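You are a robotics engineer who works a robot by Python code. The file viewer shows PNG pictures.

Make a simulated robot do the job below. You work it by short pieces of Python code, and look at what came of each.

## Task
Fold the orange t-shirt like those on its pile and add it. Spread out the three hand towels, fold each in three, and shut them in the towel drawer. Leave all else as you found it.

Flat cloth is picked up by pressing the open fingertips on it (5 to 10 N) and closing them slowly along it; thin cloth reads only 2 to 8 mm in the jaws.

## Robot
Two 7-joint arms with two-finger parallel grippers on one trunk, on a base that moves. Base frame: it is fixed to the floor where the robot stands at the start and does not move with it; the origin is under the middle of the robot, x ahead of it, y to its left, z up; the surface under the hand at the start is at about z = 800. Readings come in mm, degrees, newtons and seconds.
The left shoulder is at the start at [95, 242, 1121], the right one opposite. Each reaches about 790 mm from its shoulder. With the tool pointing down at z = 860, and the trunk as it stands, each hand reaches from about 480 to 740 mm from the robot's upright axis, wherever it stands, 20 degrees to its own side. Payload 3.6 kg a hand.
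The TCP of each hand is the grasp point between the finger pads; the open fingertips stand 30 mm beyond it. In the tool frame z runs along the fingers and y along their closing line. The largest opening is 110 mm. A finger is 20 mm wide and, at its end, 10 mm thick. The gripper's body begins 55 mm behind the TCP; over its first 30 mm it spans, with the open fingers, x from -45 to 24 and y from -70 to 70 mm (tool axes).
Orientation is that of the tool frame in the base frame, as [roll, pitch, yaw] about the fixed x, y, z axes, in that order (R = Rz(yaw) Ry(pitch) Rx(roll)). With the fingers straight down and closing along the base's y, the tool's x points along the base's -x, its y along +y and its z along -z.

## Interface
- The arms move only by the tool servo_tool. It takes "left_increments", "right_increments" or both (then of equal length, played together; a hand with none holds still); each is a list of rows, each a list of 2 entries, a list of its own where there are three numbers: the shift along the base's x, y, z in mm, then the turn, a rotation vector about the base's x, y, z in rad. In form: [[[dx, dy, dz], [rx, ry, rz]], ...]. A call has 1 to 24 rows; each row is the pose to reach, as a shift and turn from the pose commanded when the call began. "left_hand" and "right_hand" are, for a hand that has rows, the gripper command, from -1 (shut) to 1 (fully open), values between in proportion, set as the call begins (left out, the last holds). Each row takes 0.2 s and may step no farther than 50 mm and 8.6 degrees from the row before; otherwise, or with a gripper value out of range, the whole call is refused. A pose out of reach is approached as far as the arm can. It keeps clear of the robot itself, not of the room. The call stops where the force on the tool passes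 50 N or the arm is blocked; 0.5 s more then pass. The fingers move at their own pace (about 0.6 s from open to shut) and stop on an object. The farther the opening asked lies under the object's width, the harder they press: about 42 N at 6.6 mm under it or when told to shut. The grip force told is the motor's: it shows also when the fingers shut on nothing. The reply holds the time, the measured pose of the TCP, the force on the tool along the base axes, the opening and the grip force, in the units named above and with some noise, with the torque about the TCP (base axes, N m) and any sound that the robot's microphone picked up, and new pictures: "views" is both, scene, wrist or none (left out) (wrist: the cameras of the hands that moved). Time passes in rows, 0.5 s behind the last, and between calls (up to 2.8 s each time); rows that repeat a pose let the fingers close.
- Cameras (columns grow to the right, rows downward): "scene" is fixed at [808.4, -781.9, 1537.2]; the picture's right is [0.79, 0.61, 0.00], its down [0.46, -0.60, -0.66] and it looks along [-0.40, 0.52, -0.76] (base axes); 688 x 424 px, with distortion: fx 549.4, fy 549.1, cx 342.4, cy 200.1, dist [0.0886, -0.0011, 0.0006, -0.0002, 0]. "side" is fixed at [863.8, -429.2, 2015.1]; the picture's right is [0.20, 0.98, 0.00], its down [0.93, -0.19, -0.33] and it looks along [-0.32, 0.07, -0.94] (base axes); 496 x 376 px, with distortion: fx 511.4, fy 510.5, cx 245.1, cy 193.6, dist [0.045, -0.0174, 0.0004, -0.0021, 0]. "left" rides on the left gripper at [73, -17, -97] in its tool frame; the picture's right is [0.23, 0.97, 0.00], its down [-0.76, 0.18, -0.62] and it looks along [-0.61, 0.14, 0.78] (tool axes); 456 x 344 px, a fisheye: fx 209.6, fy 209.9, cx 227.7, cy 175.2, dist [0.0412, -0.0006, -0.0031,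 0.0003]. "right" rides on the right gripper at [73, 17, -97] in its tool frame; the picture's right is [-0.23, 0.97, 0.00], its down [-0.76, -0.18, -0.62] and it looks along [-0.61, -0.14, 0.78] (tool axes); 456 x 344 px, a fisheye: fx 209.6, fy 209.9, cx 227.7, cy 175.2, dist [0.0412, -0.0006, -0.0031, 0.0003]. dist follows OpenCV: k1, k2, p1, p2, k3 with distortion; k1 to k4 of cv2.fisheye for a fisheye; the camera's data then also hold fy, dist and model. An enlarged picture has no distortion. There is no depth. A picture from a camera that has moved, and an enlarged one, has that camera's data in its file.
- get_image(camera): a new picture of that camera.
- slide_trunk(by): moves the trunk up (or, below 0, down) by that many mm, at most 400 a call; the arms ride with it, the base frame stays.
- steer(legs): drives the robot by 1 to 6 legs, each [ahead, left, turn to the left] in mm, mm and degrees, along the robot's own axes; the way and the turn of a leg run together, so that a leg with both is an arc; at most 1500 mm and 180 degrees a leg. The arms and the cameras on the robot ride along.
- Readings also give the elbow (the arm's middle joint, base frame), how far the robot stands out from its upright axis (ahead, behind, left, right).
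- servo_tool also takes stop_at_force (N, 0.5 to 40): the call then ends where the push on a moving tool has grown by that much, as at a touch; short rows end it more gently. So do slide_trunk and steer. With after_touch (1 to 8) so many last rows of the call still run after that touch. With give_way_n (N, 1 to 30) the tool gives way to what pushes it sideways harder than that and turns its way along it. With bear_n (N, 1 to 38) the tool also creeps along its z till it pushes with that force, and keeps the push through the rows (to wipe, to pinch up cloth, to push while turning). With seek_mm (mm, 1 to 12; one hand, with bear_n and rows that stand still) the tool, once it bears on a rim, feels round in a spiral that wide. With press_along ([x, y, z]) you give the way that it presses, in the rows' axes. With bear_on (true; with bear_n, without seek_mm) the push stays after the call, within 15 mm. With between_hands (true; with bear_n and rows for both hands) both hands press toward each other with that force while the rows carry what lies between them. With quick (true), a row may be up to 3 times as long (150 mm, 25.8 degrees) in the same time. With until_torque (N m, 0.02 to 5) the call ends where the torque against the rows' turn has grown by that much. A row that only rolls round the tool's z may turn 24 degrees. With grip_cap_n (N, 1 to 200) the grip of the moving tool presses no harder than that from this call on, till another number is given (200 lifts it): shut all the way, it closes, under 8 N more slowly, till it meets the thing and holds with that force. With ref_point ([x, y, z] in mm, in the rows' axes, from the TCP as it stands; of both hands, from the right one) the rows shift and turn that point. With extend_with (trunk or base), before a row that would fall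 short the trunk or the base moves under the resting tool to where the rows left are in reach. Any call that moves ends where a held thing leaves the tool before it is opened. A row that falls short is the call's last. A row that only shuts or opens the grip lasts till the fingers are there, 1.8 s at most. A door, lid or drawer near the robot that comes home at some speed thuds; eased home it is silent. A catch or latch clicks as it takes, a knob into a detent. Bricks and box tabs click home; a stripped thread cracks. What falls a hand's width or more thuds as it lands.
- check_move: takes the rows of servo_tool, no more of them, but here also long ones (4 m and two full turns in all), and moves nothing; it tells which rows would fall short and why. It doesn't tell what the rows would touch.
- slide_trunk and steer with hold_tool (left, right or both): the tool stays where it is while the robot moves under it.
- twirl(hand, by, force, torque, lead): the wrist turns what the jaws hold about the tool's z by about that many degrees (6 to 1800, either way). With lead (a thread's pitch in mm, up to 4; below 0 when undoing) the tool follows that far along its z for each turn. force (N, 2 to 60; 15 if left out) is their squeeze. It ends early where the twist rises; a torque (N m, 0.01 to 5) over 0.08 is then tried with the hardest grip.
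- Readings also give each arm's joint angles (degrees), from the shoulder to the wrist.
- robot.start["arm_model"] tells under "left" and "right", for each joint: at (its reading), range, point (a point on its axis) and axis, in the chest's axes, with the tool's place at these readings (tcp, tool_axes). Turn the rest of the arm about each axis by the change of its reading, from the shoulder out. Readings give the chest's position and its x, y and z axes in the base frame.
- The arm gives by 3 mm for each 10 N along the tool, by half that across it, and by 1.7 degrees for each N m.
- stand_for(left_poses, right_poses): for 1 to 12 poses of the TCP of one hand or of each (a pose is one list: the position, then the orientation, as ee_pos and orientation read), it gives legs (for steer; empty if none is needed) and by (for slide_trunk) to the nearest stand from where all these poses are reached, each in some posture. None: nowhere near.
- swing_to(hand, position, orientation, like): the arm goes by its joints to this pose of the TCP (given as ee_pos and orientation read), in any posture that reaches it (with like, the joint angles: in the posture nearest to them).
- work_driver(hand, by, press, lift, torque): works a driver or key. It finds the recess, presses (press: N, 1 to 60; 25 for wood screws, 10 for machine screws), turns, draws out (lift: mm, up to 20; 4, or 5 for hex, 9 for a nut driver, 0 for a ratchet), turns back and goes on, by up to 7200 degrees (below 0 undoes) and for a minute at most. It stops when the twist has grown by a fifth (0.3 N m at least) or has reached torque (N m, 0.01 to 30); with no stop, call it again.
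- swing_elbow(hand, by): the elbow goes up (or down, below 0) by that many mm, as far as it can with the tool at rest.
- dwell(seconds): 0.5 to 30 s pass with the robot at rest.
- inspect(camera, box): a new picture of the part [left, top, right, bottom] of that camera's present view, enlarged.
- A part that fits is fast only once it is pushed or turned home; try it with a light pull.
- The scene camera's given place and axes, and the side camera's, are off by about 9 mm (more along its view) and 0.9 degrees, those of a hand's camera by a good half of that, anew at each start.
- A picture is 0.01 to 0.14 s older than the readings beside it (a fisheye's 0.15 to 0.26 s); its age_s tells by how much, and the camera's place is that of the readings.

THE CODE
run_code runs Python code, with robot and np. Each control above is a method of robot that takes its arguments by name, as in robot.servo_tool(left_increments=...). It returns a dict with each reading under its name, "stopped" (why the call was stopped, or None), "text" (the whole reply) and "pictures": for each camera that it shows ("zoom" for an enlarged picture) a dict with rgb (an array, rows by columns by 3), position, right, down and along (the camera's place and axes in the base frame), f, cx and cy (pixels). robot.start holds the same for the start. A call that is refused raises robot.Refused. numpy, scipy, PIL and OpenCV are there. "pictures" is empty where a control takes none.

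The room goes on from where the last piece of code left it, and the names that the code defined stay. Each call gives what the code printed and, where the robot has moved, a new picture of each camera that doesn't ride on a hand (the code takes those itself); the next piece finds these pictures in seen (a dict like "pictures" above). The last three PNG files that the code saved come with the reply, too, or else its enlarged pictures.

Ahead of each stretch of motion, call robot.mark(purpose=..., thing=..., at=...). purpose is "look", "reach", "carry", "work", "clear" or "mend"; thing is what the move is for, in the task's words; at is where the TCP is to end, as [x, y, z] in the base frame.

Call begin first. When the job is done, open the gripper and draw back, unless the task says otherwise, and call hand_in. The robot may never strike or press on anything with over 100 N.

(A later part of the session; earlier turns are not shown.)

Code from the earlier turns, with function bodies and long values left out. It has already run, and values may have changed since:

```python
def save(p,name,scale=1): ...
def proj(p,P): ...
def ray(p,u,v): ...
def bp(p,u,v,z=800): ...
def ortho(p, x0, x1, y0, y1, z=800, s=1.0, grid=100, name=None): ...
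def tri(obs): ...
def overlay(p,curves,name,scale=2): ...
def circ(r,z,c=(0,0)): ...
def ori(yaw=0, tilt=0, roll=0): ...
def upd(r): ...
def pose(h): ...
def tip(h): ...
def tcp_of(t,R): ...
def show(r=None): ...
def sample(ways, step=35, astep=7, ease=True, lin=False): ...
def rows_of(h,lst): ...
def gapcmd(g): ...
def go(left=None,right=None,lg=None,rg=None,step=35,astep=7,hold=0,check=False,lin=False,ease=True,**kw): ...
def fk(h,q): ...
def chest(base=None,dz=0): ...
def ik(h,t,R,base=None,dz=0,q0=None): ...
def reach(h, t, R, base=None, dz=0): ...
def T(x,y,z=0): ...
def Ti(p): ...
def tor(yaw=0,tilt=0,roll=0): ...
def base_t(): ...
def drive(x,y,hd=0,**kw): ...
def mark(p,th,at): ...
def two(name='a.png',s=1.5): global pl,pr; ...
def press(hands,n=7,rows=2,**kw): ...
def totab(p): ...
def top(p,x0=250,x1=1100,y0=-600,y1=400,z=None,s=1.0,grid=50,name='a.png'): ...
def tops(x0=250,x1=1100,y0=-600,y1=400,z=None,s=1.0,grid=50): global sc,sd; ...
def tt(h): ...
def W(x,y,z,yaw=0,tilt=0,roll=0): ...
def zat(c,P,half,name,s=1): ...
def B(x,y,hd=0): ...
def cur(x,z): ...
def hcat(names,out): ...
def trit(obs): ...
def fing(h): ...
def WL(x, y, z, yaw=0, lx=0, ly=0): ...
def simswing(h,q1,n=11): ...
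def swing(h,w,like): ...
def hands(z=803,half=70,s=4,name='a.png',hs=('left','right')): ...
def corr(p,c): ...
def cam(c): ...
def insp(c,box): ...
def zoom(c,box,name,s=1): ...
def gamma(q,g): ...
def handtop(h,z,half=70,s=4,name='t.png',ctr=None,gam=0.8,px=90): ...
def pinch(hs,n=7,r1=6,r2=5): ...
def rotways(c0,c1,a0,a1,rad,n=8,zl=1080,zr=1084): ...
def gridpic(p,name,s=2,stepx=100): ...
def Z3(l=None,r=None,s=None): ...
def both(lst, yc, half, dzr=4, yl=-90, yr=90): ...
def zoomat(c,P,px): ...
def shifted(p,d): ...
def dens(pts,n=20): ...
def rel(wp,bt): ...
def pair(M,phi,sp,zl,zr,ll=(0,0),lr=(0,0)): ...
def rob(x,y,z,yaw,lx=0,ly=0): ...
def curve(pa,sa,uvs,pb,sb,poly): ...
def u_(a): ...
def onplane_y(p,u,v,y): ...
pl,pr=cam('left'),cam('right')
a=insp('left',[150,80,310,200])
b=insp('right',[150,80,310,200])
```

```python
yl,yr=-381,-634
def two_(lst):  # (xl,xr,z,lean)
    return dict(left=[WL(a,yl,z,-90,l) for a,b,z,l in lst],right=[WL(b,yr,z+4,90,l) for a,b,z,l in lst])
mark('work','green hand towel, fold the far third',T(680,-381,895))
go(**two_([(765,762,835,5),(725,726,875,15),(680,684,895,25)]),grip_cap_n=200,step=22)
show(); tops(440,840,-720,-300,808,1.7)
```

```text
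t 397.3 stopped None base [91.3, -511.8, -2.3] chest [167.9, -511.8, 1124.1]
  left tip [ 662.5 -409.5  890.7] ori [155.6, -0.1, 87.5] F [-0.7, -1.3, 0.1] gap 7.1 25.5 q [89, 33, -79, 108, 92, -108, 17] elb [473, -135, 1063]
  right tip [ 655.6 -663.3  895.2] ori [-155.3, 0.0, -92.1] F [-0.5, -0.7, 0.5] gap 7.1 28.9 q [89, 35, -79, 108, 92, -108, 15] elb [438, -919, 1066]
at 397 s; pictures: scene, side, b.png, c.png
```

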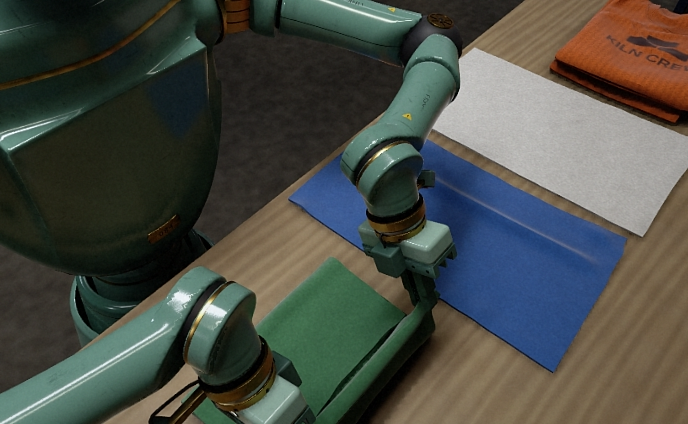

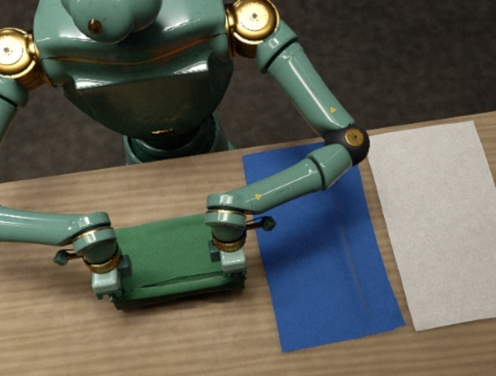

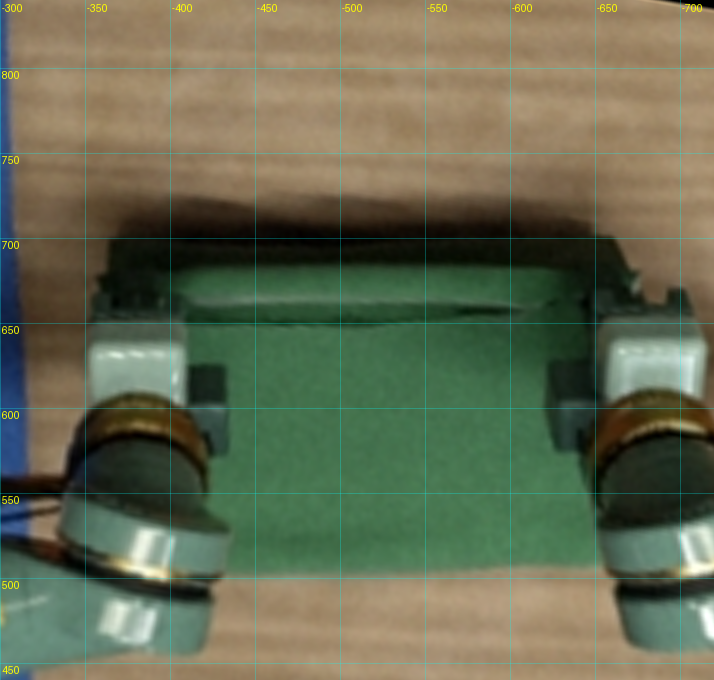

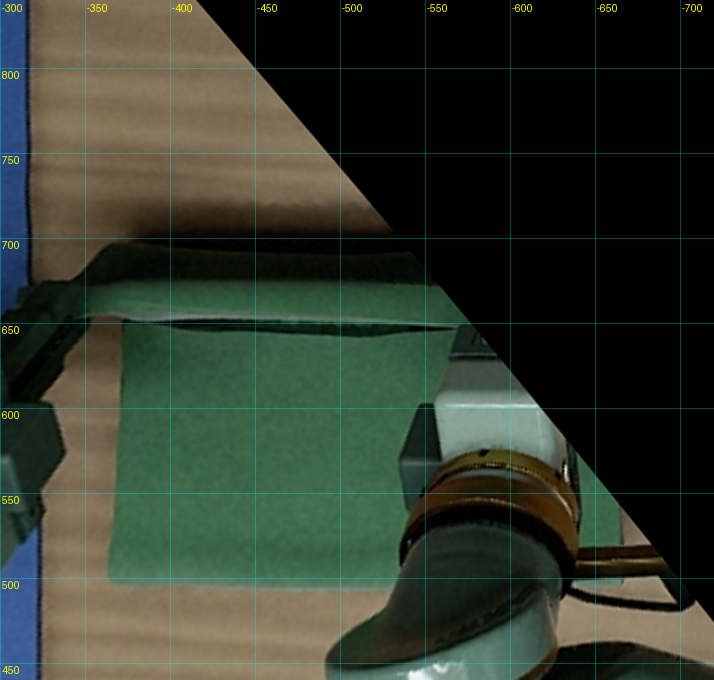

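```python
mark('work','green hand towel, fold the far third',T(570,-381,830))
d=two_([(632,638,885,36),(594,603,858,45),(570,582,830,48)])
r=go(**d,check=True,step=20)
if 'every row' in r['text']:
    go(**d,step=20)
    show(); tops(440,840,-720,-300,812,1.7); two('a.png')
```

```text
9 rows: every row is in reach
t 400.4 stopped None base [91.3, -511.8, -2.3] chest [167.6, -511.8, 1124.4]
  left tip [ 554.3 -404.6  829.9] ori [131.7, -0.2, 87.7] F [-0.9, -1.5, 0.7] gap 6.9 25.0 q [73, 38, -97, 138, 51, -123, 49] elb [432, -113, 988]
  right tip [ 554.4 -657.9  834. ] ori [-131.9, 0.0, -92.7] F [-0.9, -1.2, 0.5] gap 6.9 27.4 q [74, 40, -96, 137, 51, -119, 46] elb [397, -939, 997]
at 400 s; pictures: scene, side, b.png, c.png, a.png
```

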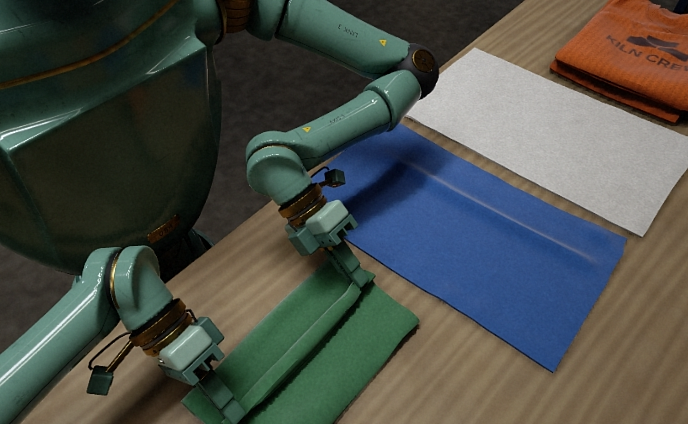

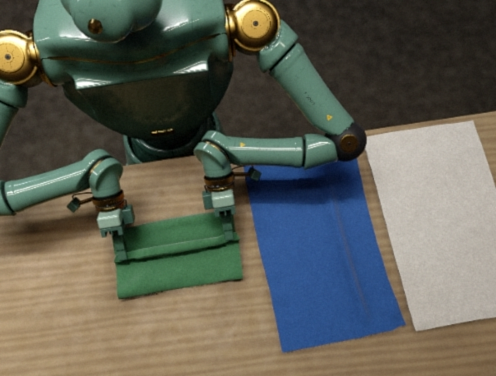

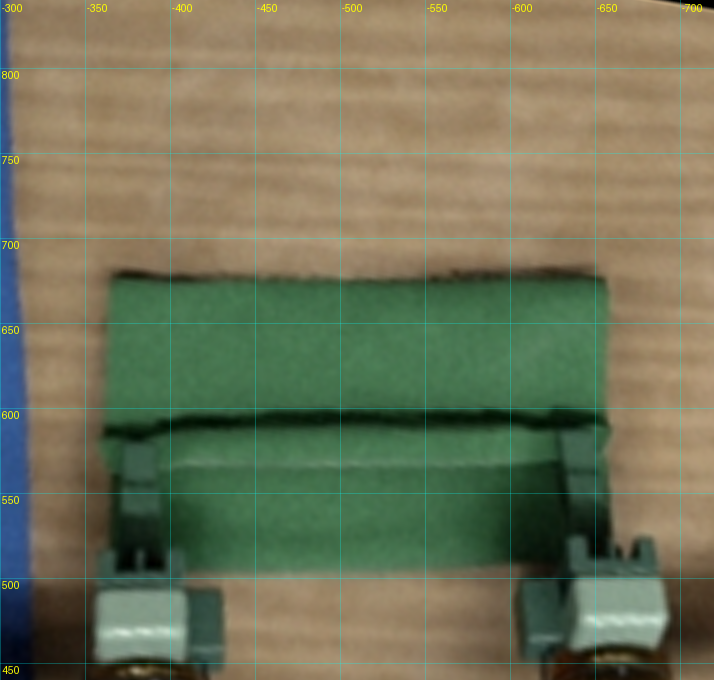

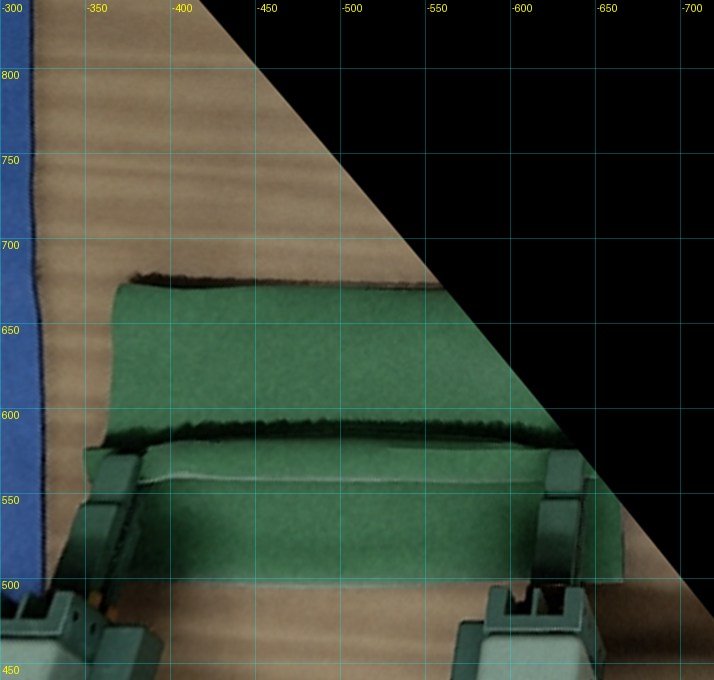

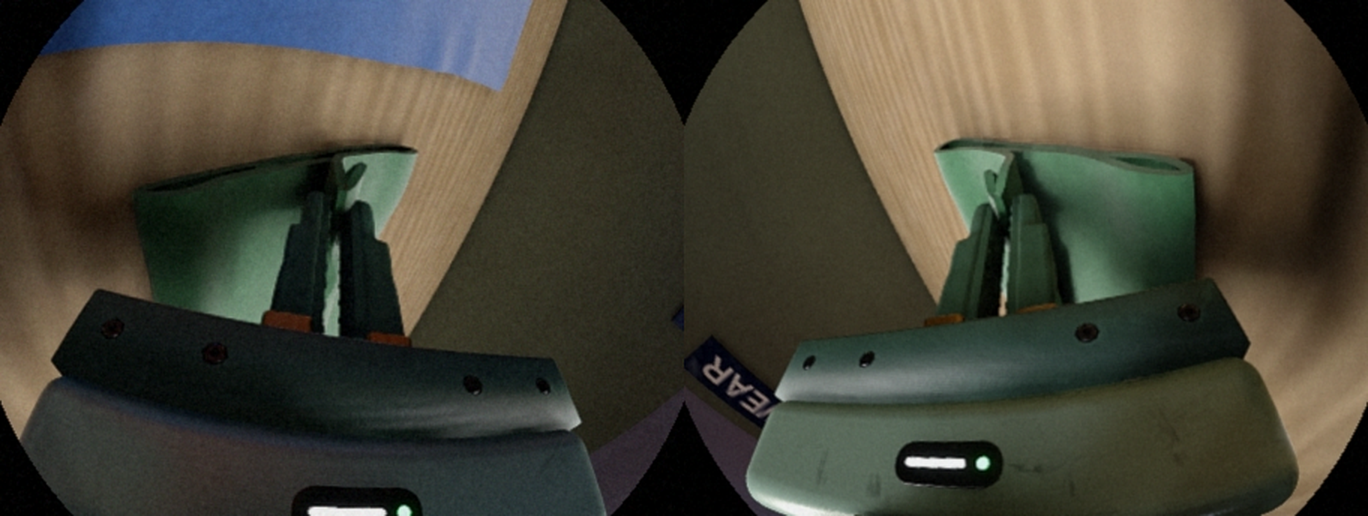

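```python
mark('work','green hand towel, fold the far third',T(555,-381,829))
go(**two_([(555,567,829,48)]),step=10)
mark('clear','green hand towel',T(520,-381,875))
go(**two_([(555,567,830,48)]),lg=26,rg=26,hold=2)
go(**two_([(535,545,848,44),(520,525,880,25)]),step=22)
show(); tops(440,740,-720,-300,812,1.7); two('a.png')
```

```text
SHORT by 41.7
t: 404.0
left_ee_pos: [500.6, -403.5, 866.7]
left_orientation: [135.7, -0.4, 87.4]
left_wrist_force: [-0.8, -0.2, 0.4]
left_wrist_torque: [0.04, -0.04, 0.02]
left_finger_gap: 26.0
left_finger_force: 0.1
left_joint angles: [70.6, 36.8, -92.2, 143.7, 63.8, -134.9, 55.3]
left_elbow: [430.2, -117.0, 980.2]
left hand out of reach, approached as far as the arm can: row 3 (row 3: joint 4 at its end (1 is at the shoulder); short by 15.0 mm and 5.0 degrees)
right_ee_pos: [498.4, -655.1, 873.5]
right_orientation: [-136.6, -0.1, -92.1]
right_wrist_force: [-1.2, -2.1, -0.1]
right_wrist_torque: [0.2, -0.1, 0.2]
right_finger_gap: 26.0
right_finger_force: 0.1
right_joint angles: [73.0, 39.1, -91.2, 143.8, 64.6, -130.6, 52.4]
right_elbow: [397.1, -937.0, 994.0]
right hand out of reach, approached as far as the arm can: row 3 (row 3: joint 4 at its end (1 is at the shoulder); short by 13.0 mm and 4.0 degrees)
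left joints allow a turn about the tool's z of: [260.0, -200.0]
right joints allow a turn about the tool's z of: [200.0, -260.0]
trunk travel left (down, up): [-238.0, 526.0]
robot x, y, heading: [91.3, -511.8, -2.3]
stands out: [450.0, 320.0, 470.0, 480.0]
chest position: [167.7, -511.8, 1124.4]
chest axes: [[0.977, -0.0392, -0.2096], [0.0401, 0.9992, 0.0], [0.2094, -0.0084, 0.9778]]
t 404.0 stopped None base [91.3, -511.8, -2.3] chest [167.7, -511.8, 1124.4]
  left tip [ 521.5 -404.3  845.2] ori [135.7, -0.4, 87.4] F [-0.8, -0.2, 0.4] gap 26.0 0.1 q [71, 37, -92, 144, 64, -135, 55] elb [430, -117, 980]
  right tip [ 519.  -655.9  851.7] ori [-136.6, -0.1, -92.1] F [-1.2, -2.1, -0.1] gap 26.0 0.1 q [73, 39, -91, 144, 65, -131, 52] elb [397, -937, 994]
at 404 s; pictures: scene, side, b.png, c.png, a.png
```

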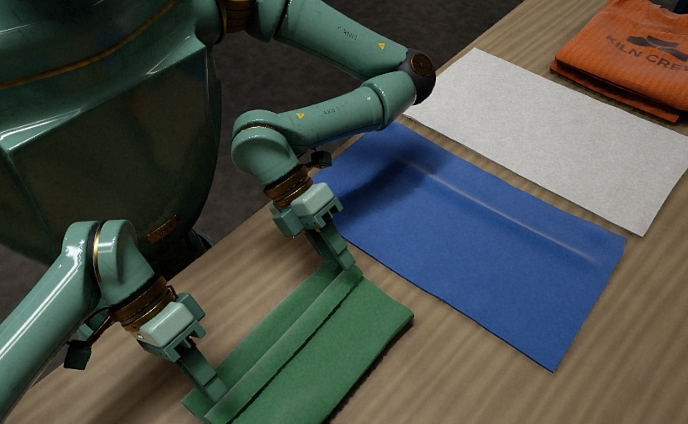

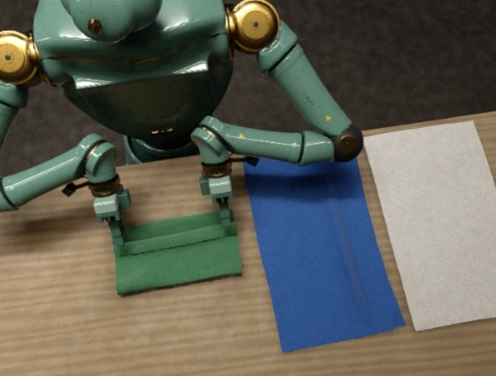

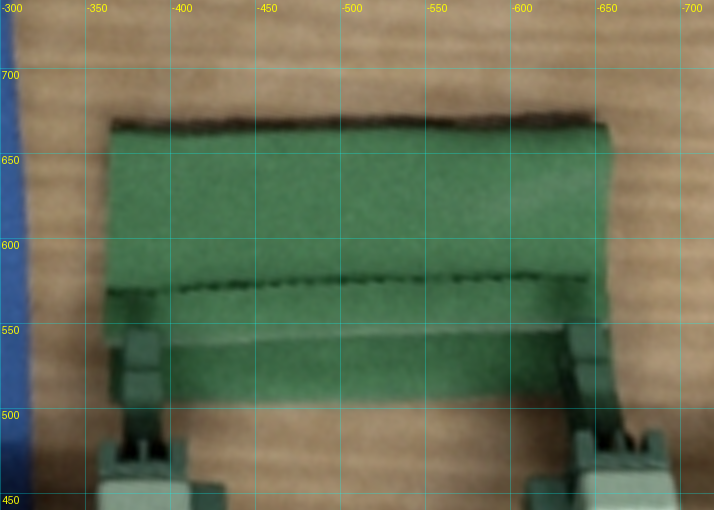

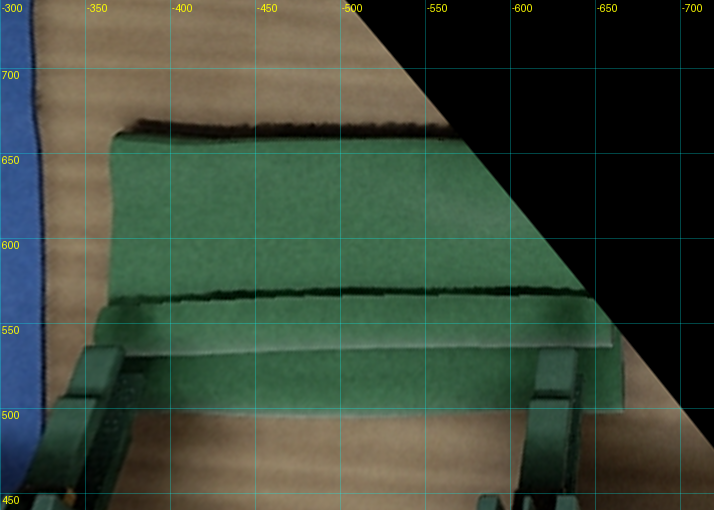

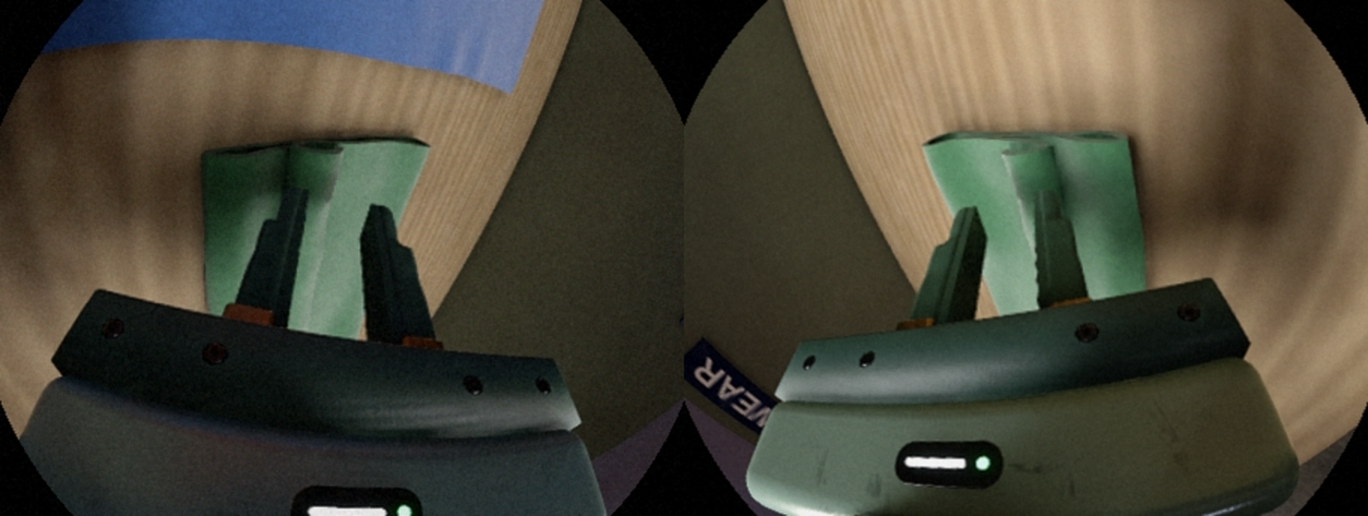

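```python
za=insp('left',[125,70,295,135]); zb=insp('right',[150,65,310,130]); save(gamma(za,0.6),'a.png',2.4); save(gamma(zb,0.6),'b.png',2.4)
zc=insp('scene',[170,370,270,424]); save(gamma(zc,0.6),'c.png',1.5)
```

```text
at 404 s; pictures: a.png, b.png, c.png
```

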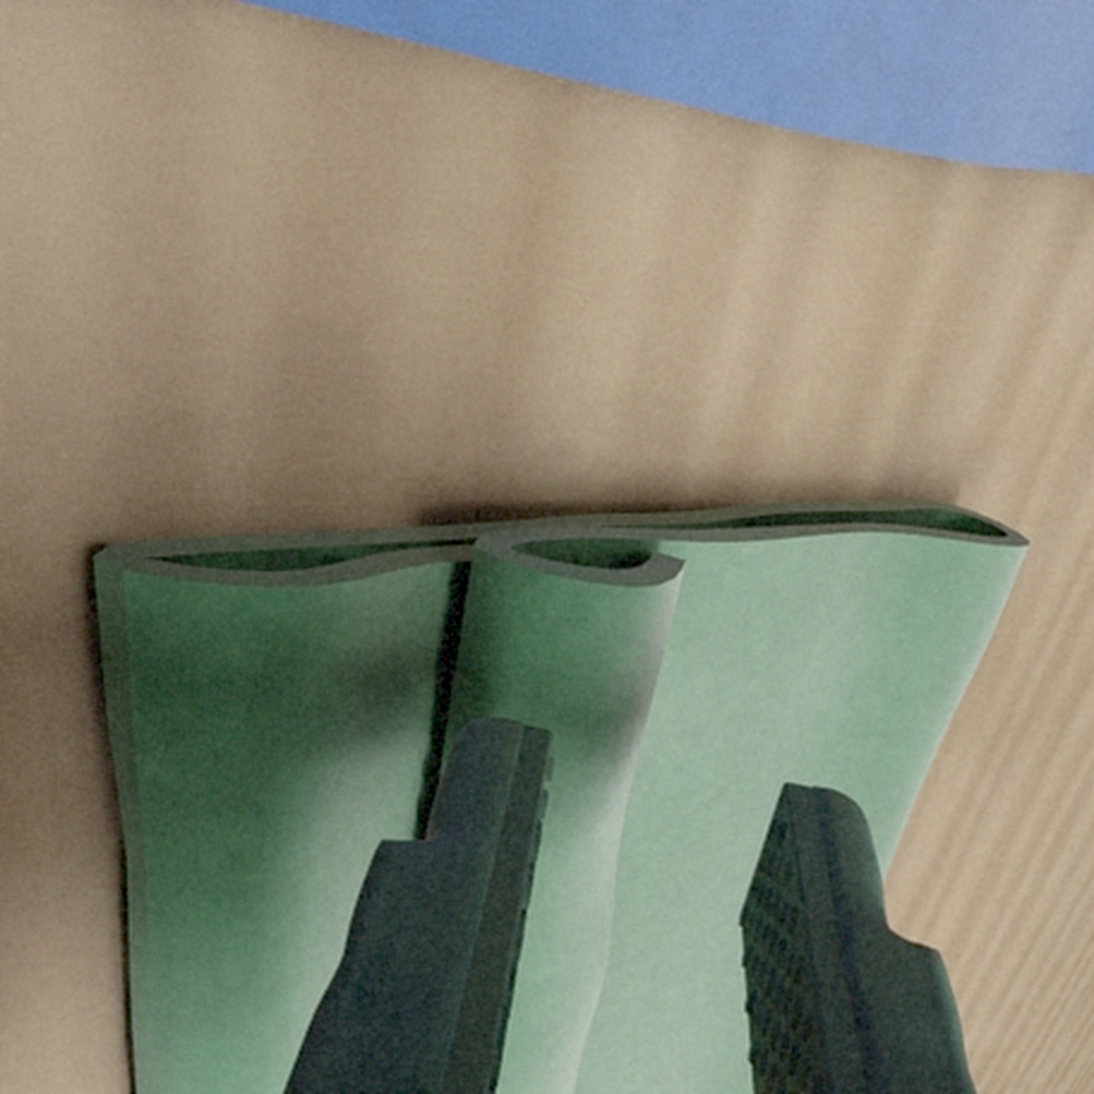

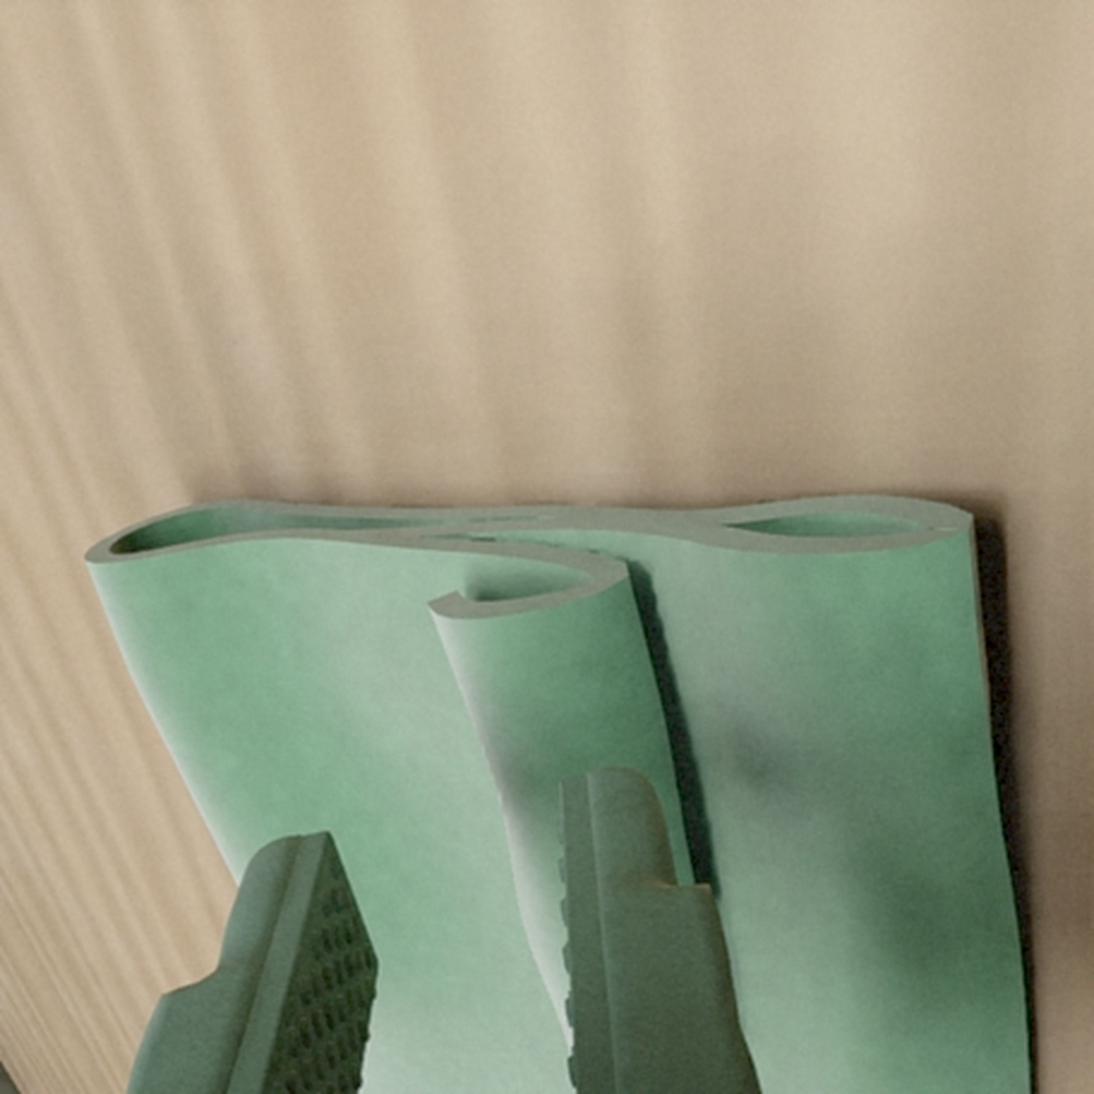

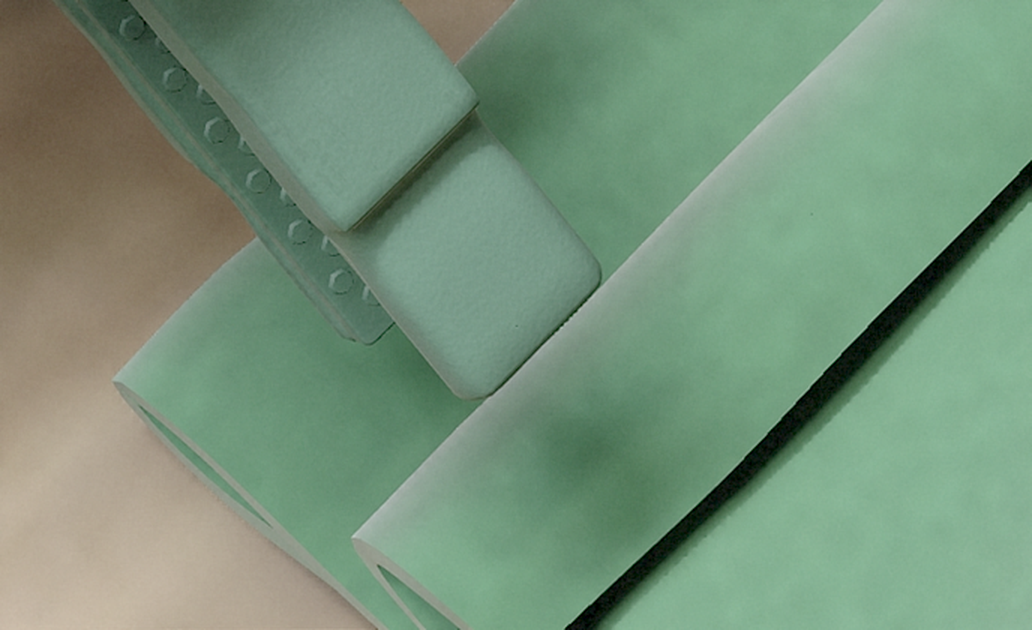

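```python
y0=Ti(bp(za,420/2.4,528/2.4,800))[1]; print(y0)
for n,uv in dict(b=(420,528),f1=(100,552),bulge1=(250,583),loopend=(478,545),looptop=(620,585),edge=(665,555),flap=(760,543),f2=(1025,543)).items(): print(n,onplane_y(za,uv[0]/2.4,uv[1]/2.4,y0).round(1))
y0=Ti(bp(zb,650/2.4,510/2.4,802))[1]; print(y0)
for n,uv in dict(b=(650,510),f1=(970,515),bulge1=(820,550),loopend=(625,563),looptop=(480,617),edge=(450,597),flap=(300,540),f2=(88,558)).items(): print(n,onplane_y(zb,uv[0]/2.4,uv[1]/2.4,y0).round(1))
```

```text
-362.31219154814283
b [ 533.5 -362.3  800. ]
f1 [ 493.2 -362.3  801.4]
bulge1 [ 504.1 -362.3  811.6]
loopend [ 537.9 -362.3  806.2]
looptop [ 548.9 -362.3  821.1]
edge [ 564.  -362.3  813.8]
flap [ 585.3 -362.3  812.6]
f2 [ 648.6 -362.3  822. ]
-657.0745266461594
b [ 554.5 -657.1  802. ]
f1 [ 511.8 -657.1  800.6]
bulge1 [ 523.1 -657.1  811.6]
loopend [ 545.1 -657.1  818.2]
looptop [ 552.7 -657.1  835.1]
edge [ 562.  -657.1  831. ]
flap [ 608.9 -657.1  817.9]
f2 [ 652.1 -657.1  830.4]
at 404 s; pictures: none, as the robot has not moved
```

```python
mark('mend','green hand towel, brush the hem flat',T(500,-420,822))
go(**both([(560,860,25),(592,846,6),(594,817,0)],-508,88),lg=0,rg=0,step=25)
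r=go(**both([(588,815,0),(530,815,0),(505,820,0),(488,850,0)],-508,88),step=12,lin=True)
show(); tops(440,740,-720,-300,812,1.7); two('a.png')
```

```text
t 409.0 stopped None base [91.3, -511.8, -2.3] chest [167.8, -511.8, 1124.2]
  left tip [ 468.9 -440.   850.3] ori [179.9, -0.3, 87.4] F [-0.7, -0.7, -0.2] gap 0.0 32.5 q [84, 29, -81, 126, 119, -123, 47] elb [473, -154, 1033]
  right tip [ 462.6 -616.3  853.6] ori [180.0, -0.3, -92.4] F [-0.9, -0.6, 0.4] gap 0.0 32.1 q [85, 31, -82, 127, 119, -121, 46] elb [442, -902, 1041]
at 409 s; pictures: scene, side, b.png, c.png, a.png
```

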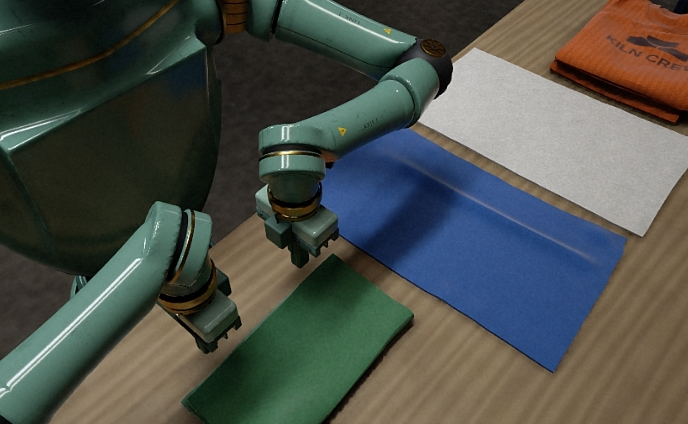

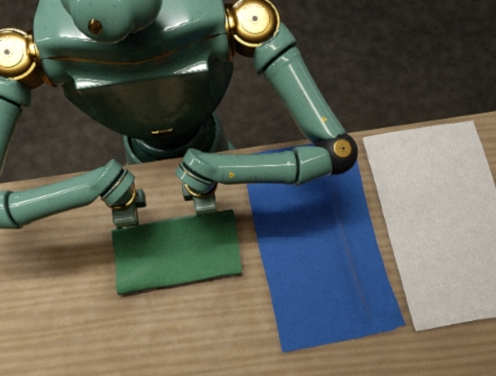

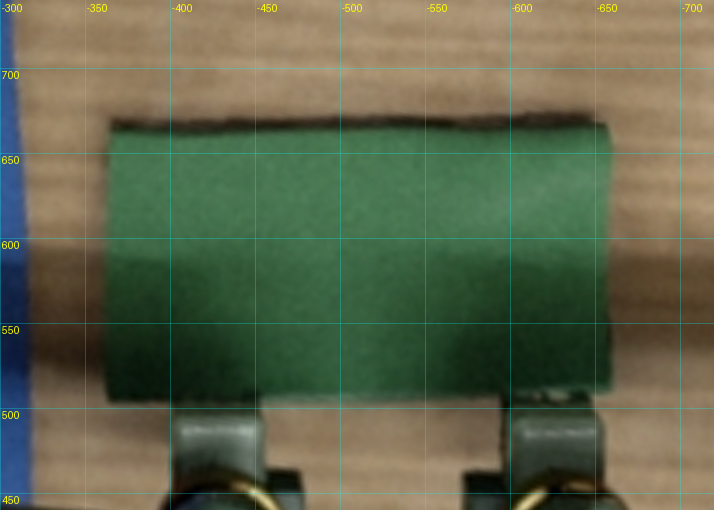

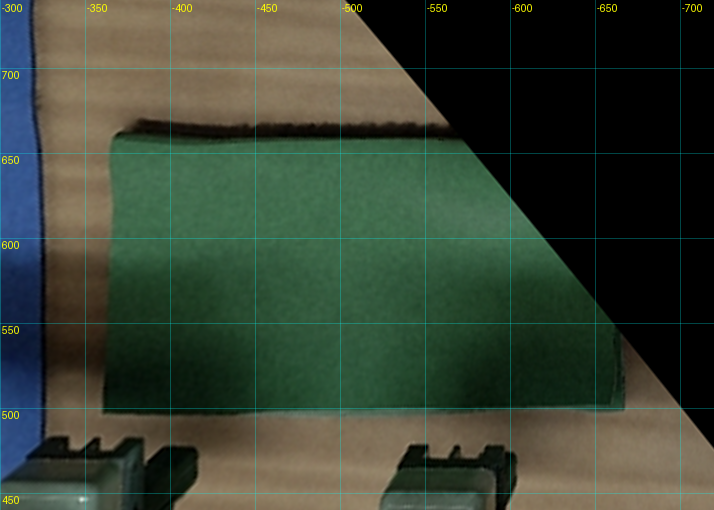

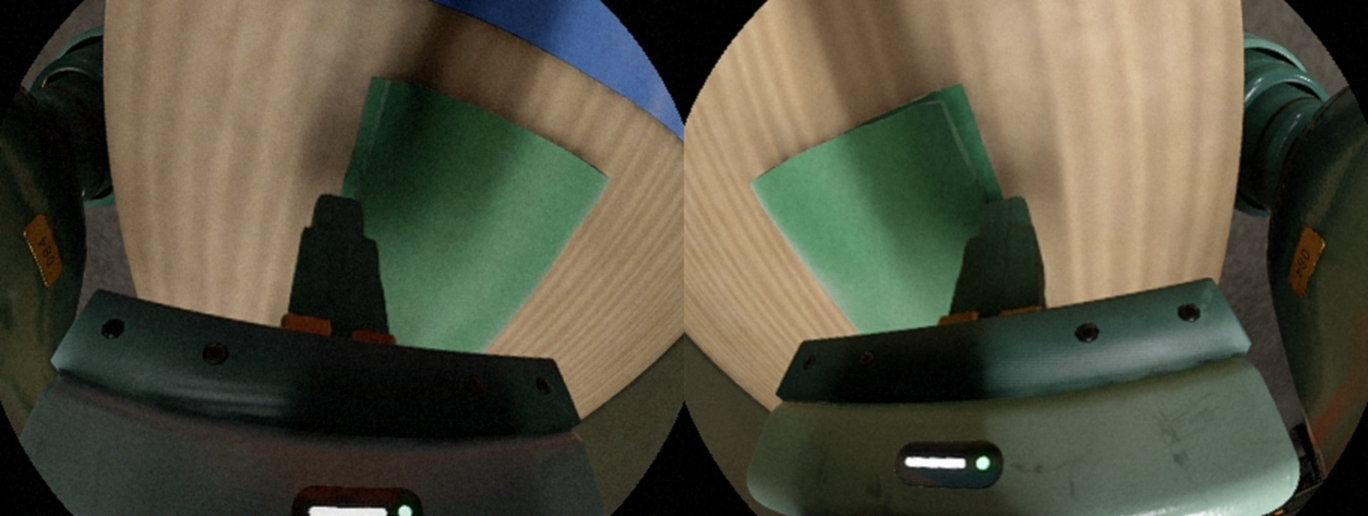

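```python
mark('reach','blue hand towel, near corners',T(374,-51,836))
bt=(17,-172,0)
go(left=[rel(WL(374,-51,850,-90,0),bt)],right=[rel(WL(376,-294,854,90,0),bt)],lg=38,rg=38)
drive(*bt)
go(left=[WL(374,-51,832,-90,0)],right=[WL(376,-294,836,90,0)])
show(); hands(803,half=60,s=5)
```

```text
drive -> [  20.3 -170.4   -0.3] None
t 413.5 stopped None base [13.0, -171.4, -2.8] chest [88.1, -174.2, 1124.3]
  left tip [370.9 -68.  832.3] ori [-179.7, 0.1, 87.2] F [-0.5, -0.4, -0.3] gap 38.0 0.1 q [78, 37, -80, 133, 115, -122, 45] elb [372, 220, 1017]
  right tip [ 363.1 -310.8  836.7] ori [179.9, 0.1, -92.5] F [-0.8, -0.4, 0.4] gap 38.0 0.1 q [81, 38, -82, 133, 115, -120, 43] elb [334, -598, 1029]
at 414 s; pictures: scene, side, a.png
```

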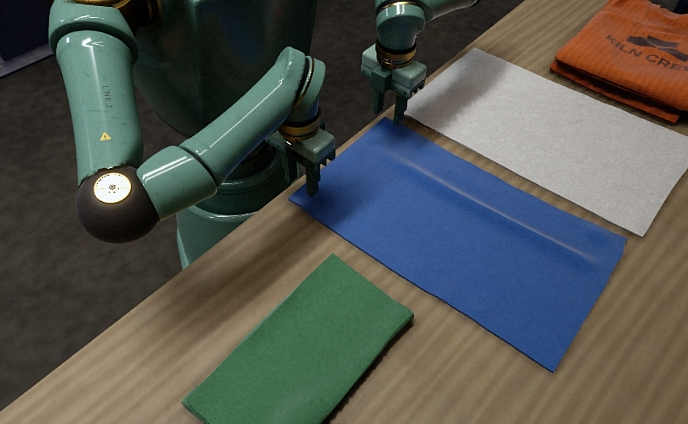

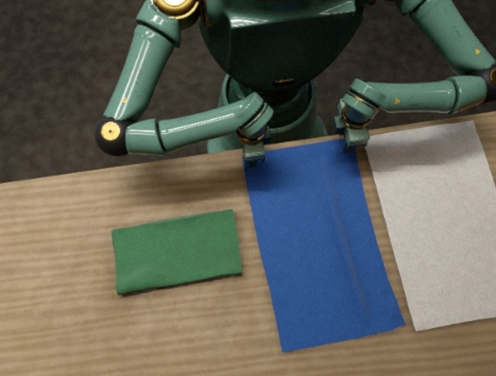

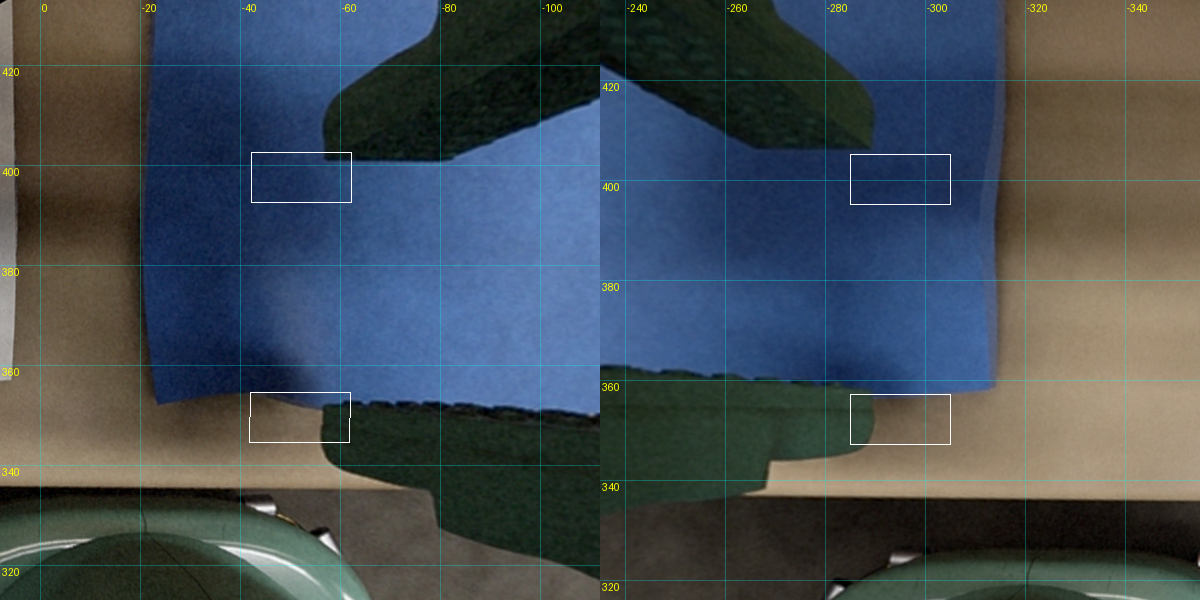

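```python
mark('reach','blue hand towel, near corners',T(369,-47,799))
go(left=[WL(368.5,-47,809,-90,0)],right=[WL(373.5,-292,813,90,0)])
r=pinch(['left','right'],n=8)
show()
a=insp('left',[150,80,310,200]); b=insp('right',[150,80,310,200]); save(gamma(a,0.55),'a.png',1.2); save(gamma(b,0.55),'b.png',1.2)
```

```text
pressed [('left', array([368.7, -46.5, 800.9]), [1.2, -0.1, 6.6]), ('right', array([ 373.3, -291.9,  804.7]), [-1.7, -1.2, 7.8])]
gap [('left', 4.4, 41.7), ('right', 4.6, 26.3)]
t 417.8 stopped None base [13.0, -171.4, -2.8] chest [87.7, -174.3, 1124.3]
  left tip [366.7 -62.3 800.9] ori [179.7, -0.3, 87.7] F [-0.8, -0.2, 8.0] gap 4.4 41.7 q [73, 38, -82, 133, 107, -121, 43] elb [359, 225, 996]
  right tip [ 360.9 -307.4  804.9] ori [-179.3, -0.1, -92.6] F [1.0, -1.1, 6.2] gap 4.6 26.3 q [76, 37, -84, 131, 107, -118, 42] elb [327, -594, 1006]
at 418 s; pictures: scene, side, a.png, b.png
```

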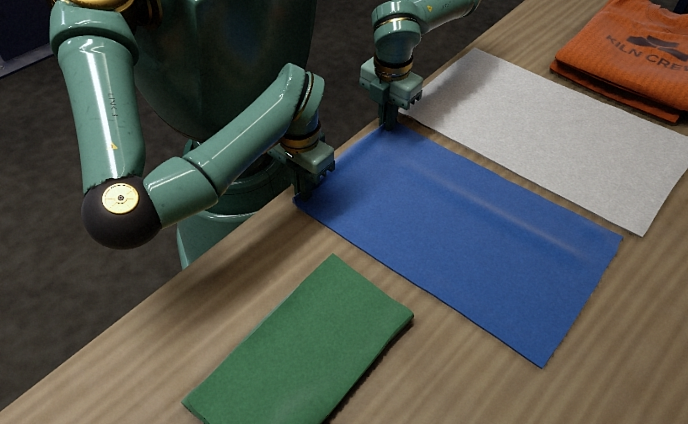

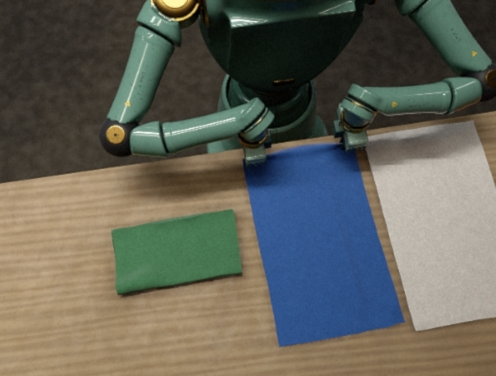

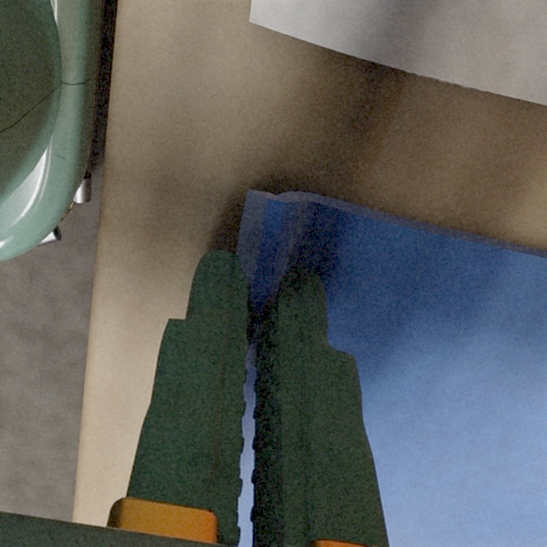

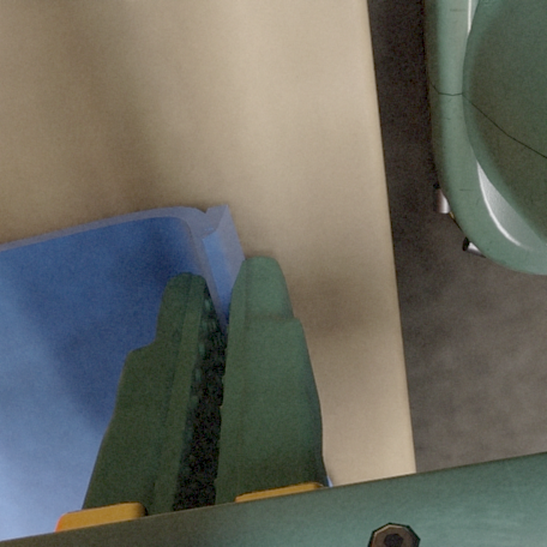

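```python
yl,yr=-46.5,-293.5
mark('work','blue hand towel, fold the near third',T(430,-46,925))
d=two_([(362,366,850,0),(360,363,912,0),(428,430,925,0)])
r=go(**d,check=True,step=25)
if 'every row' in r['text']:
    go(**d,grip_cap_n=200,step=25)
    show(); tops(300,900,-380,40,802,1.4)
```

```text
9 rows: every row is in reach
t 420.2 stopped None base [13.0, -171.4, -2.8] chest [88.2, -174.2, 1124.5]
  left tip [425.3 -64.4 922.2] ori [179.9, 0.0, 87.8] F [0.1, -0.9, 0.0] gap 4.4 41.9 q [94, 37, -77, 124, 133, -125, 41] elb [392, 219, 1092]
  right tip [ 416.7 -311.5  925.8] ori [179.5, -0.1, -92.2] F [-1.1, -0.1, 0.3] gap 4.6 26.5 q [97, 36, -79, 122, 134, -123, 38] elb [355, -590, 1101]
at 420 s; pictures: scene, side, b.png, c.png
```

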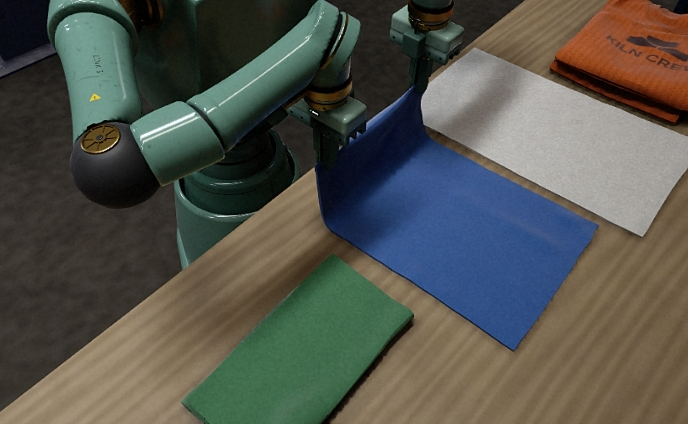

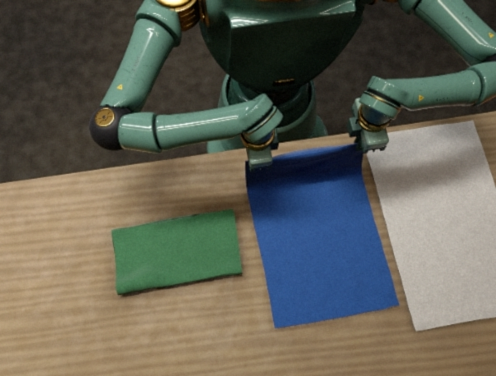

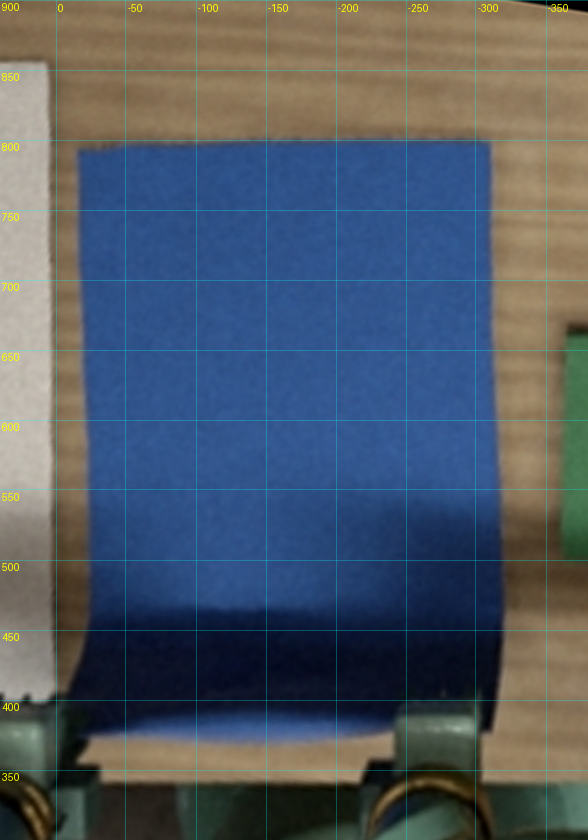

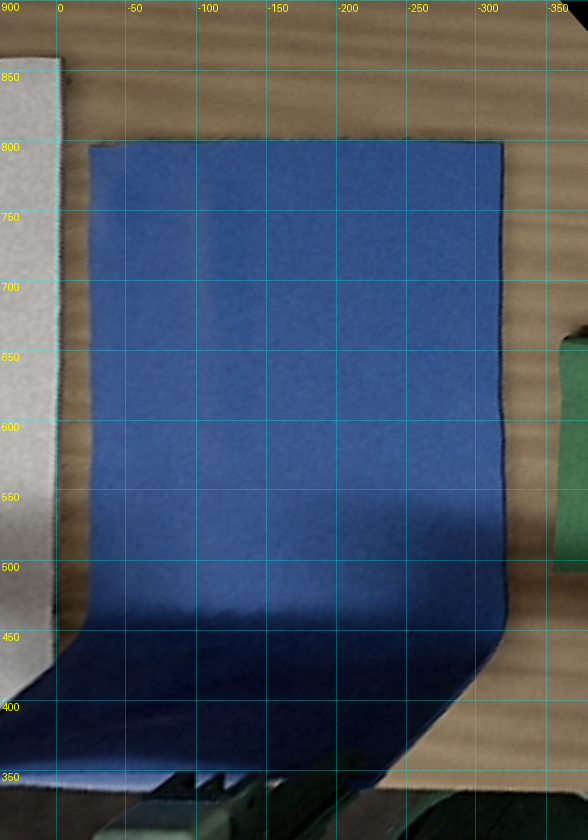

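```python
mark('work','blue hand towel, fold the near third',T(566,-46,814))
go(**two_([(485,486,895,-4),(533,534,855,-6),(565,566,816,0)]),step=22)
tops(400,850,-380,40,806,1.4)
mark('work','blue hand towel, let go and stroke the hem flat',T(690,-46,850))
go(**two_([(565,566,815,0)]),lg=56,rg=56,hold=2)
go(**two_([(568,569,812,0),(630,631,812,0),(655,656,822,0),(680,680,850,0)]),step=14,lin=True)
show(); two('a.png'); tops(400,850,-380,40,806,1.4)
```

```text
t 426.1 stopped None base [13.0, -171.4, -2.8] chest [88.1, -174.2, 1124.3]
  left tip [677.5 -74.6 850. ] ori [-179.6, 0.1, 87.4] F [-0.5, -0.3, 0.3] gap 56.1 0.0 q [87, 7, -61, 44, 101, -120, -18] elb [425, 65, 1052]
  right tip [ 667.1 -322.4  854.2] ori [179.8, 0.1, -92.8] F [-0.6, -0.3, 0.3] gap 55.7 0.1 q [89, 6, -64, 42, 102, -118, -19] elb [402, -437, 1060]
at 426 s; pictures: scene, side, a.png, b.png, c.png
```

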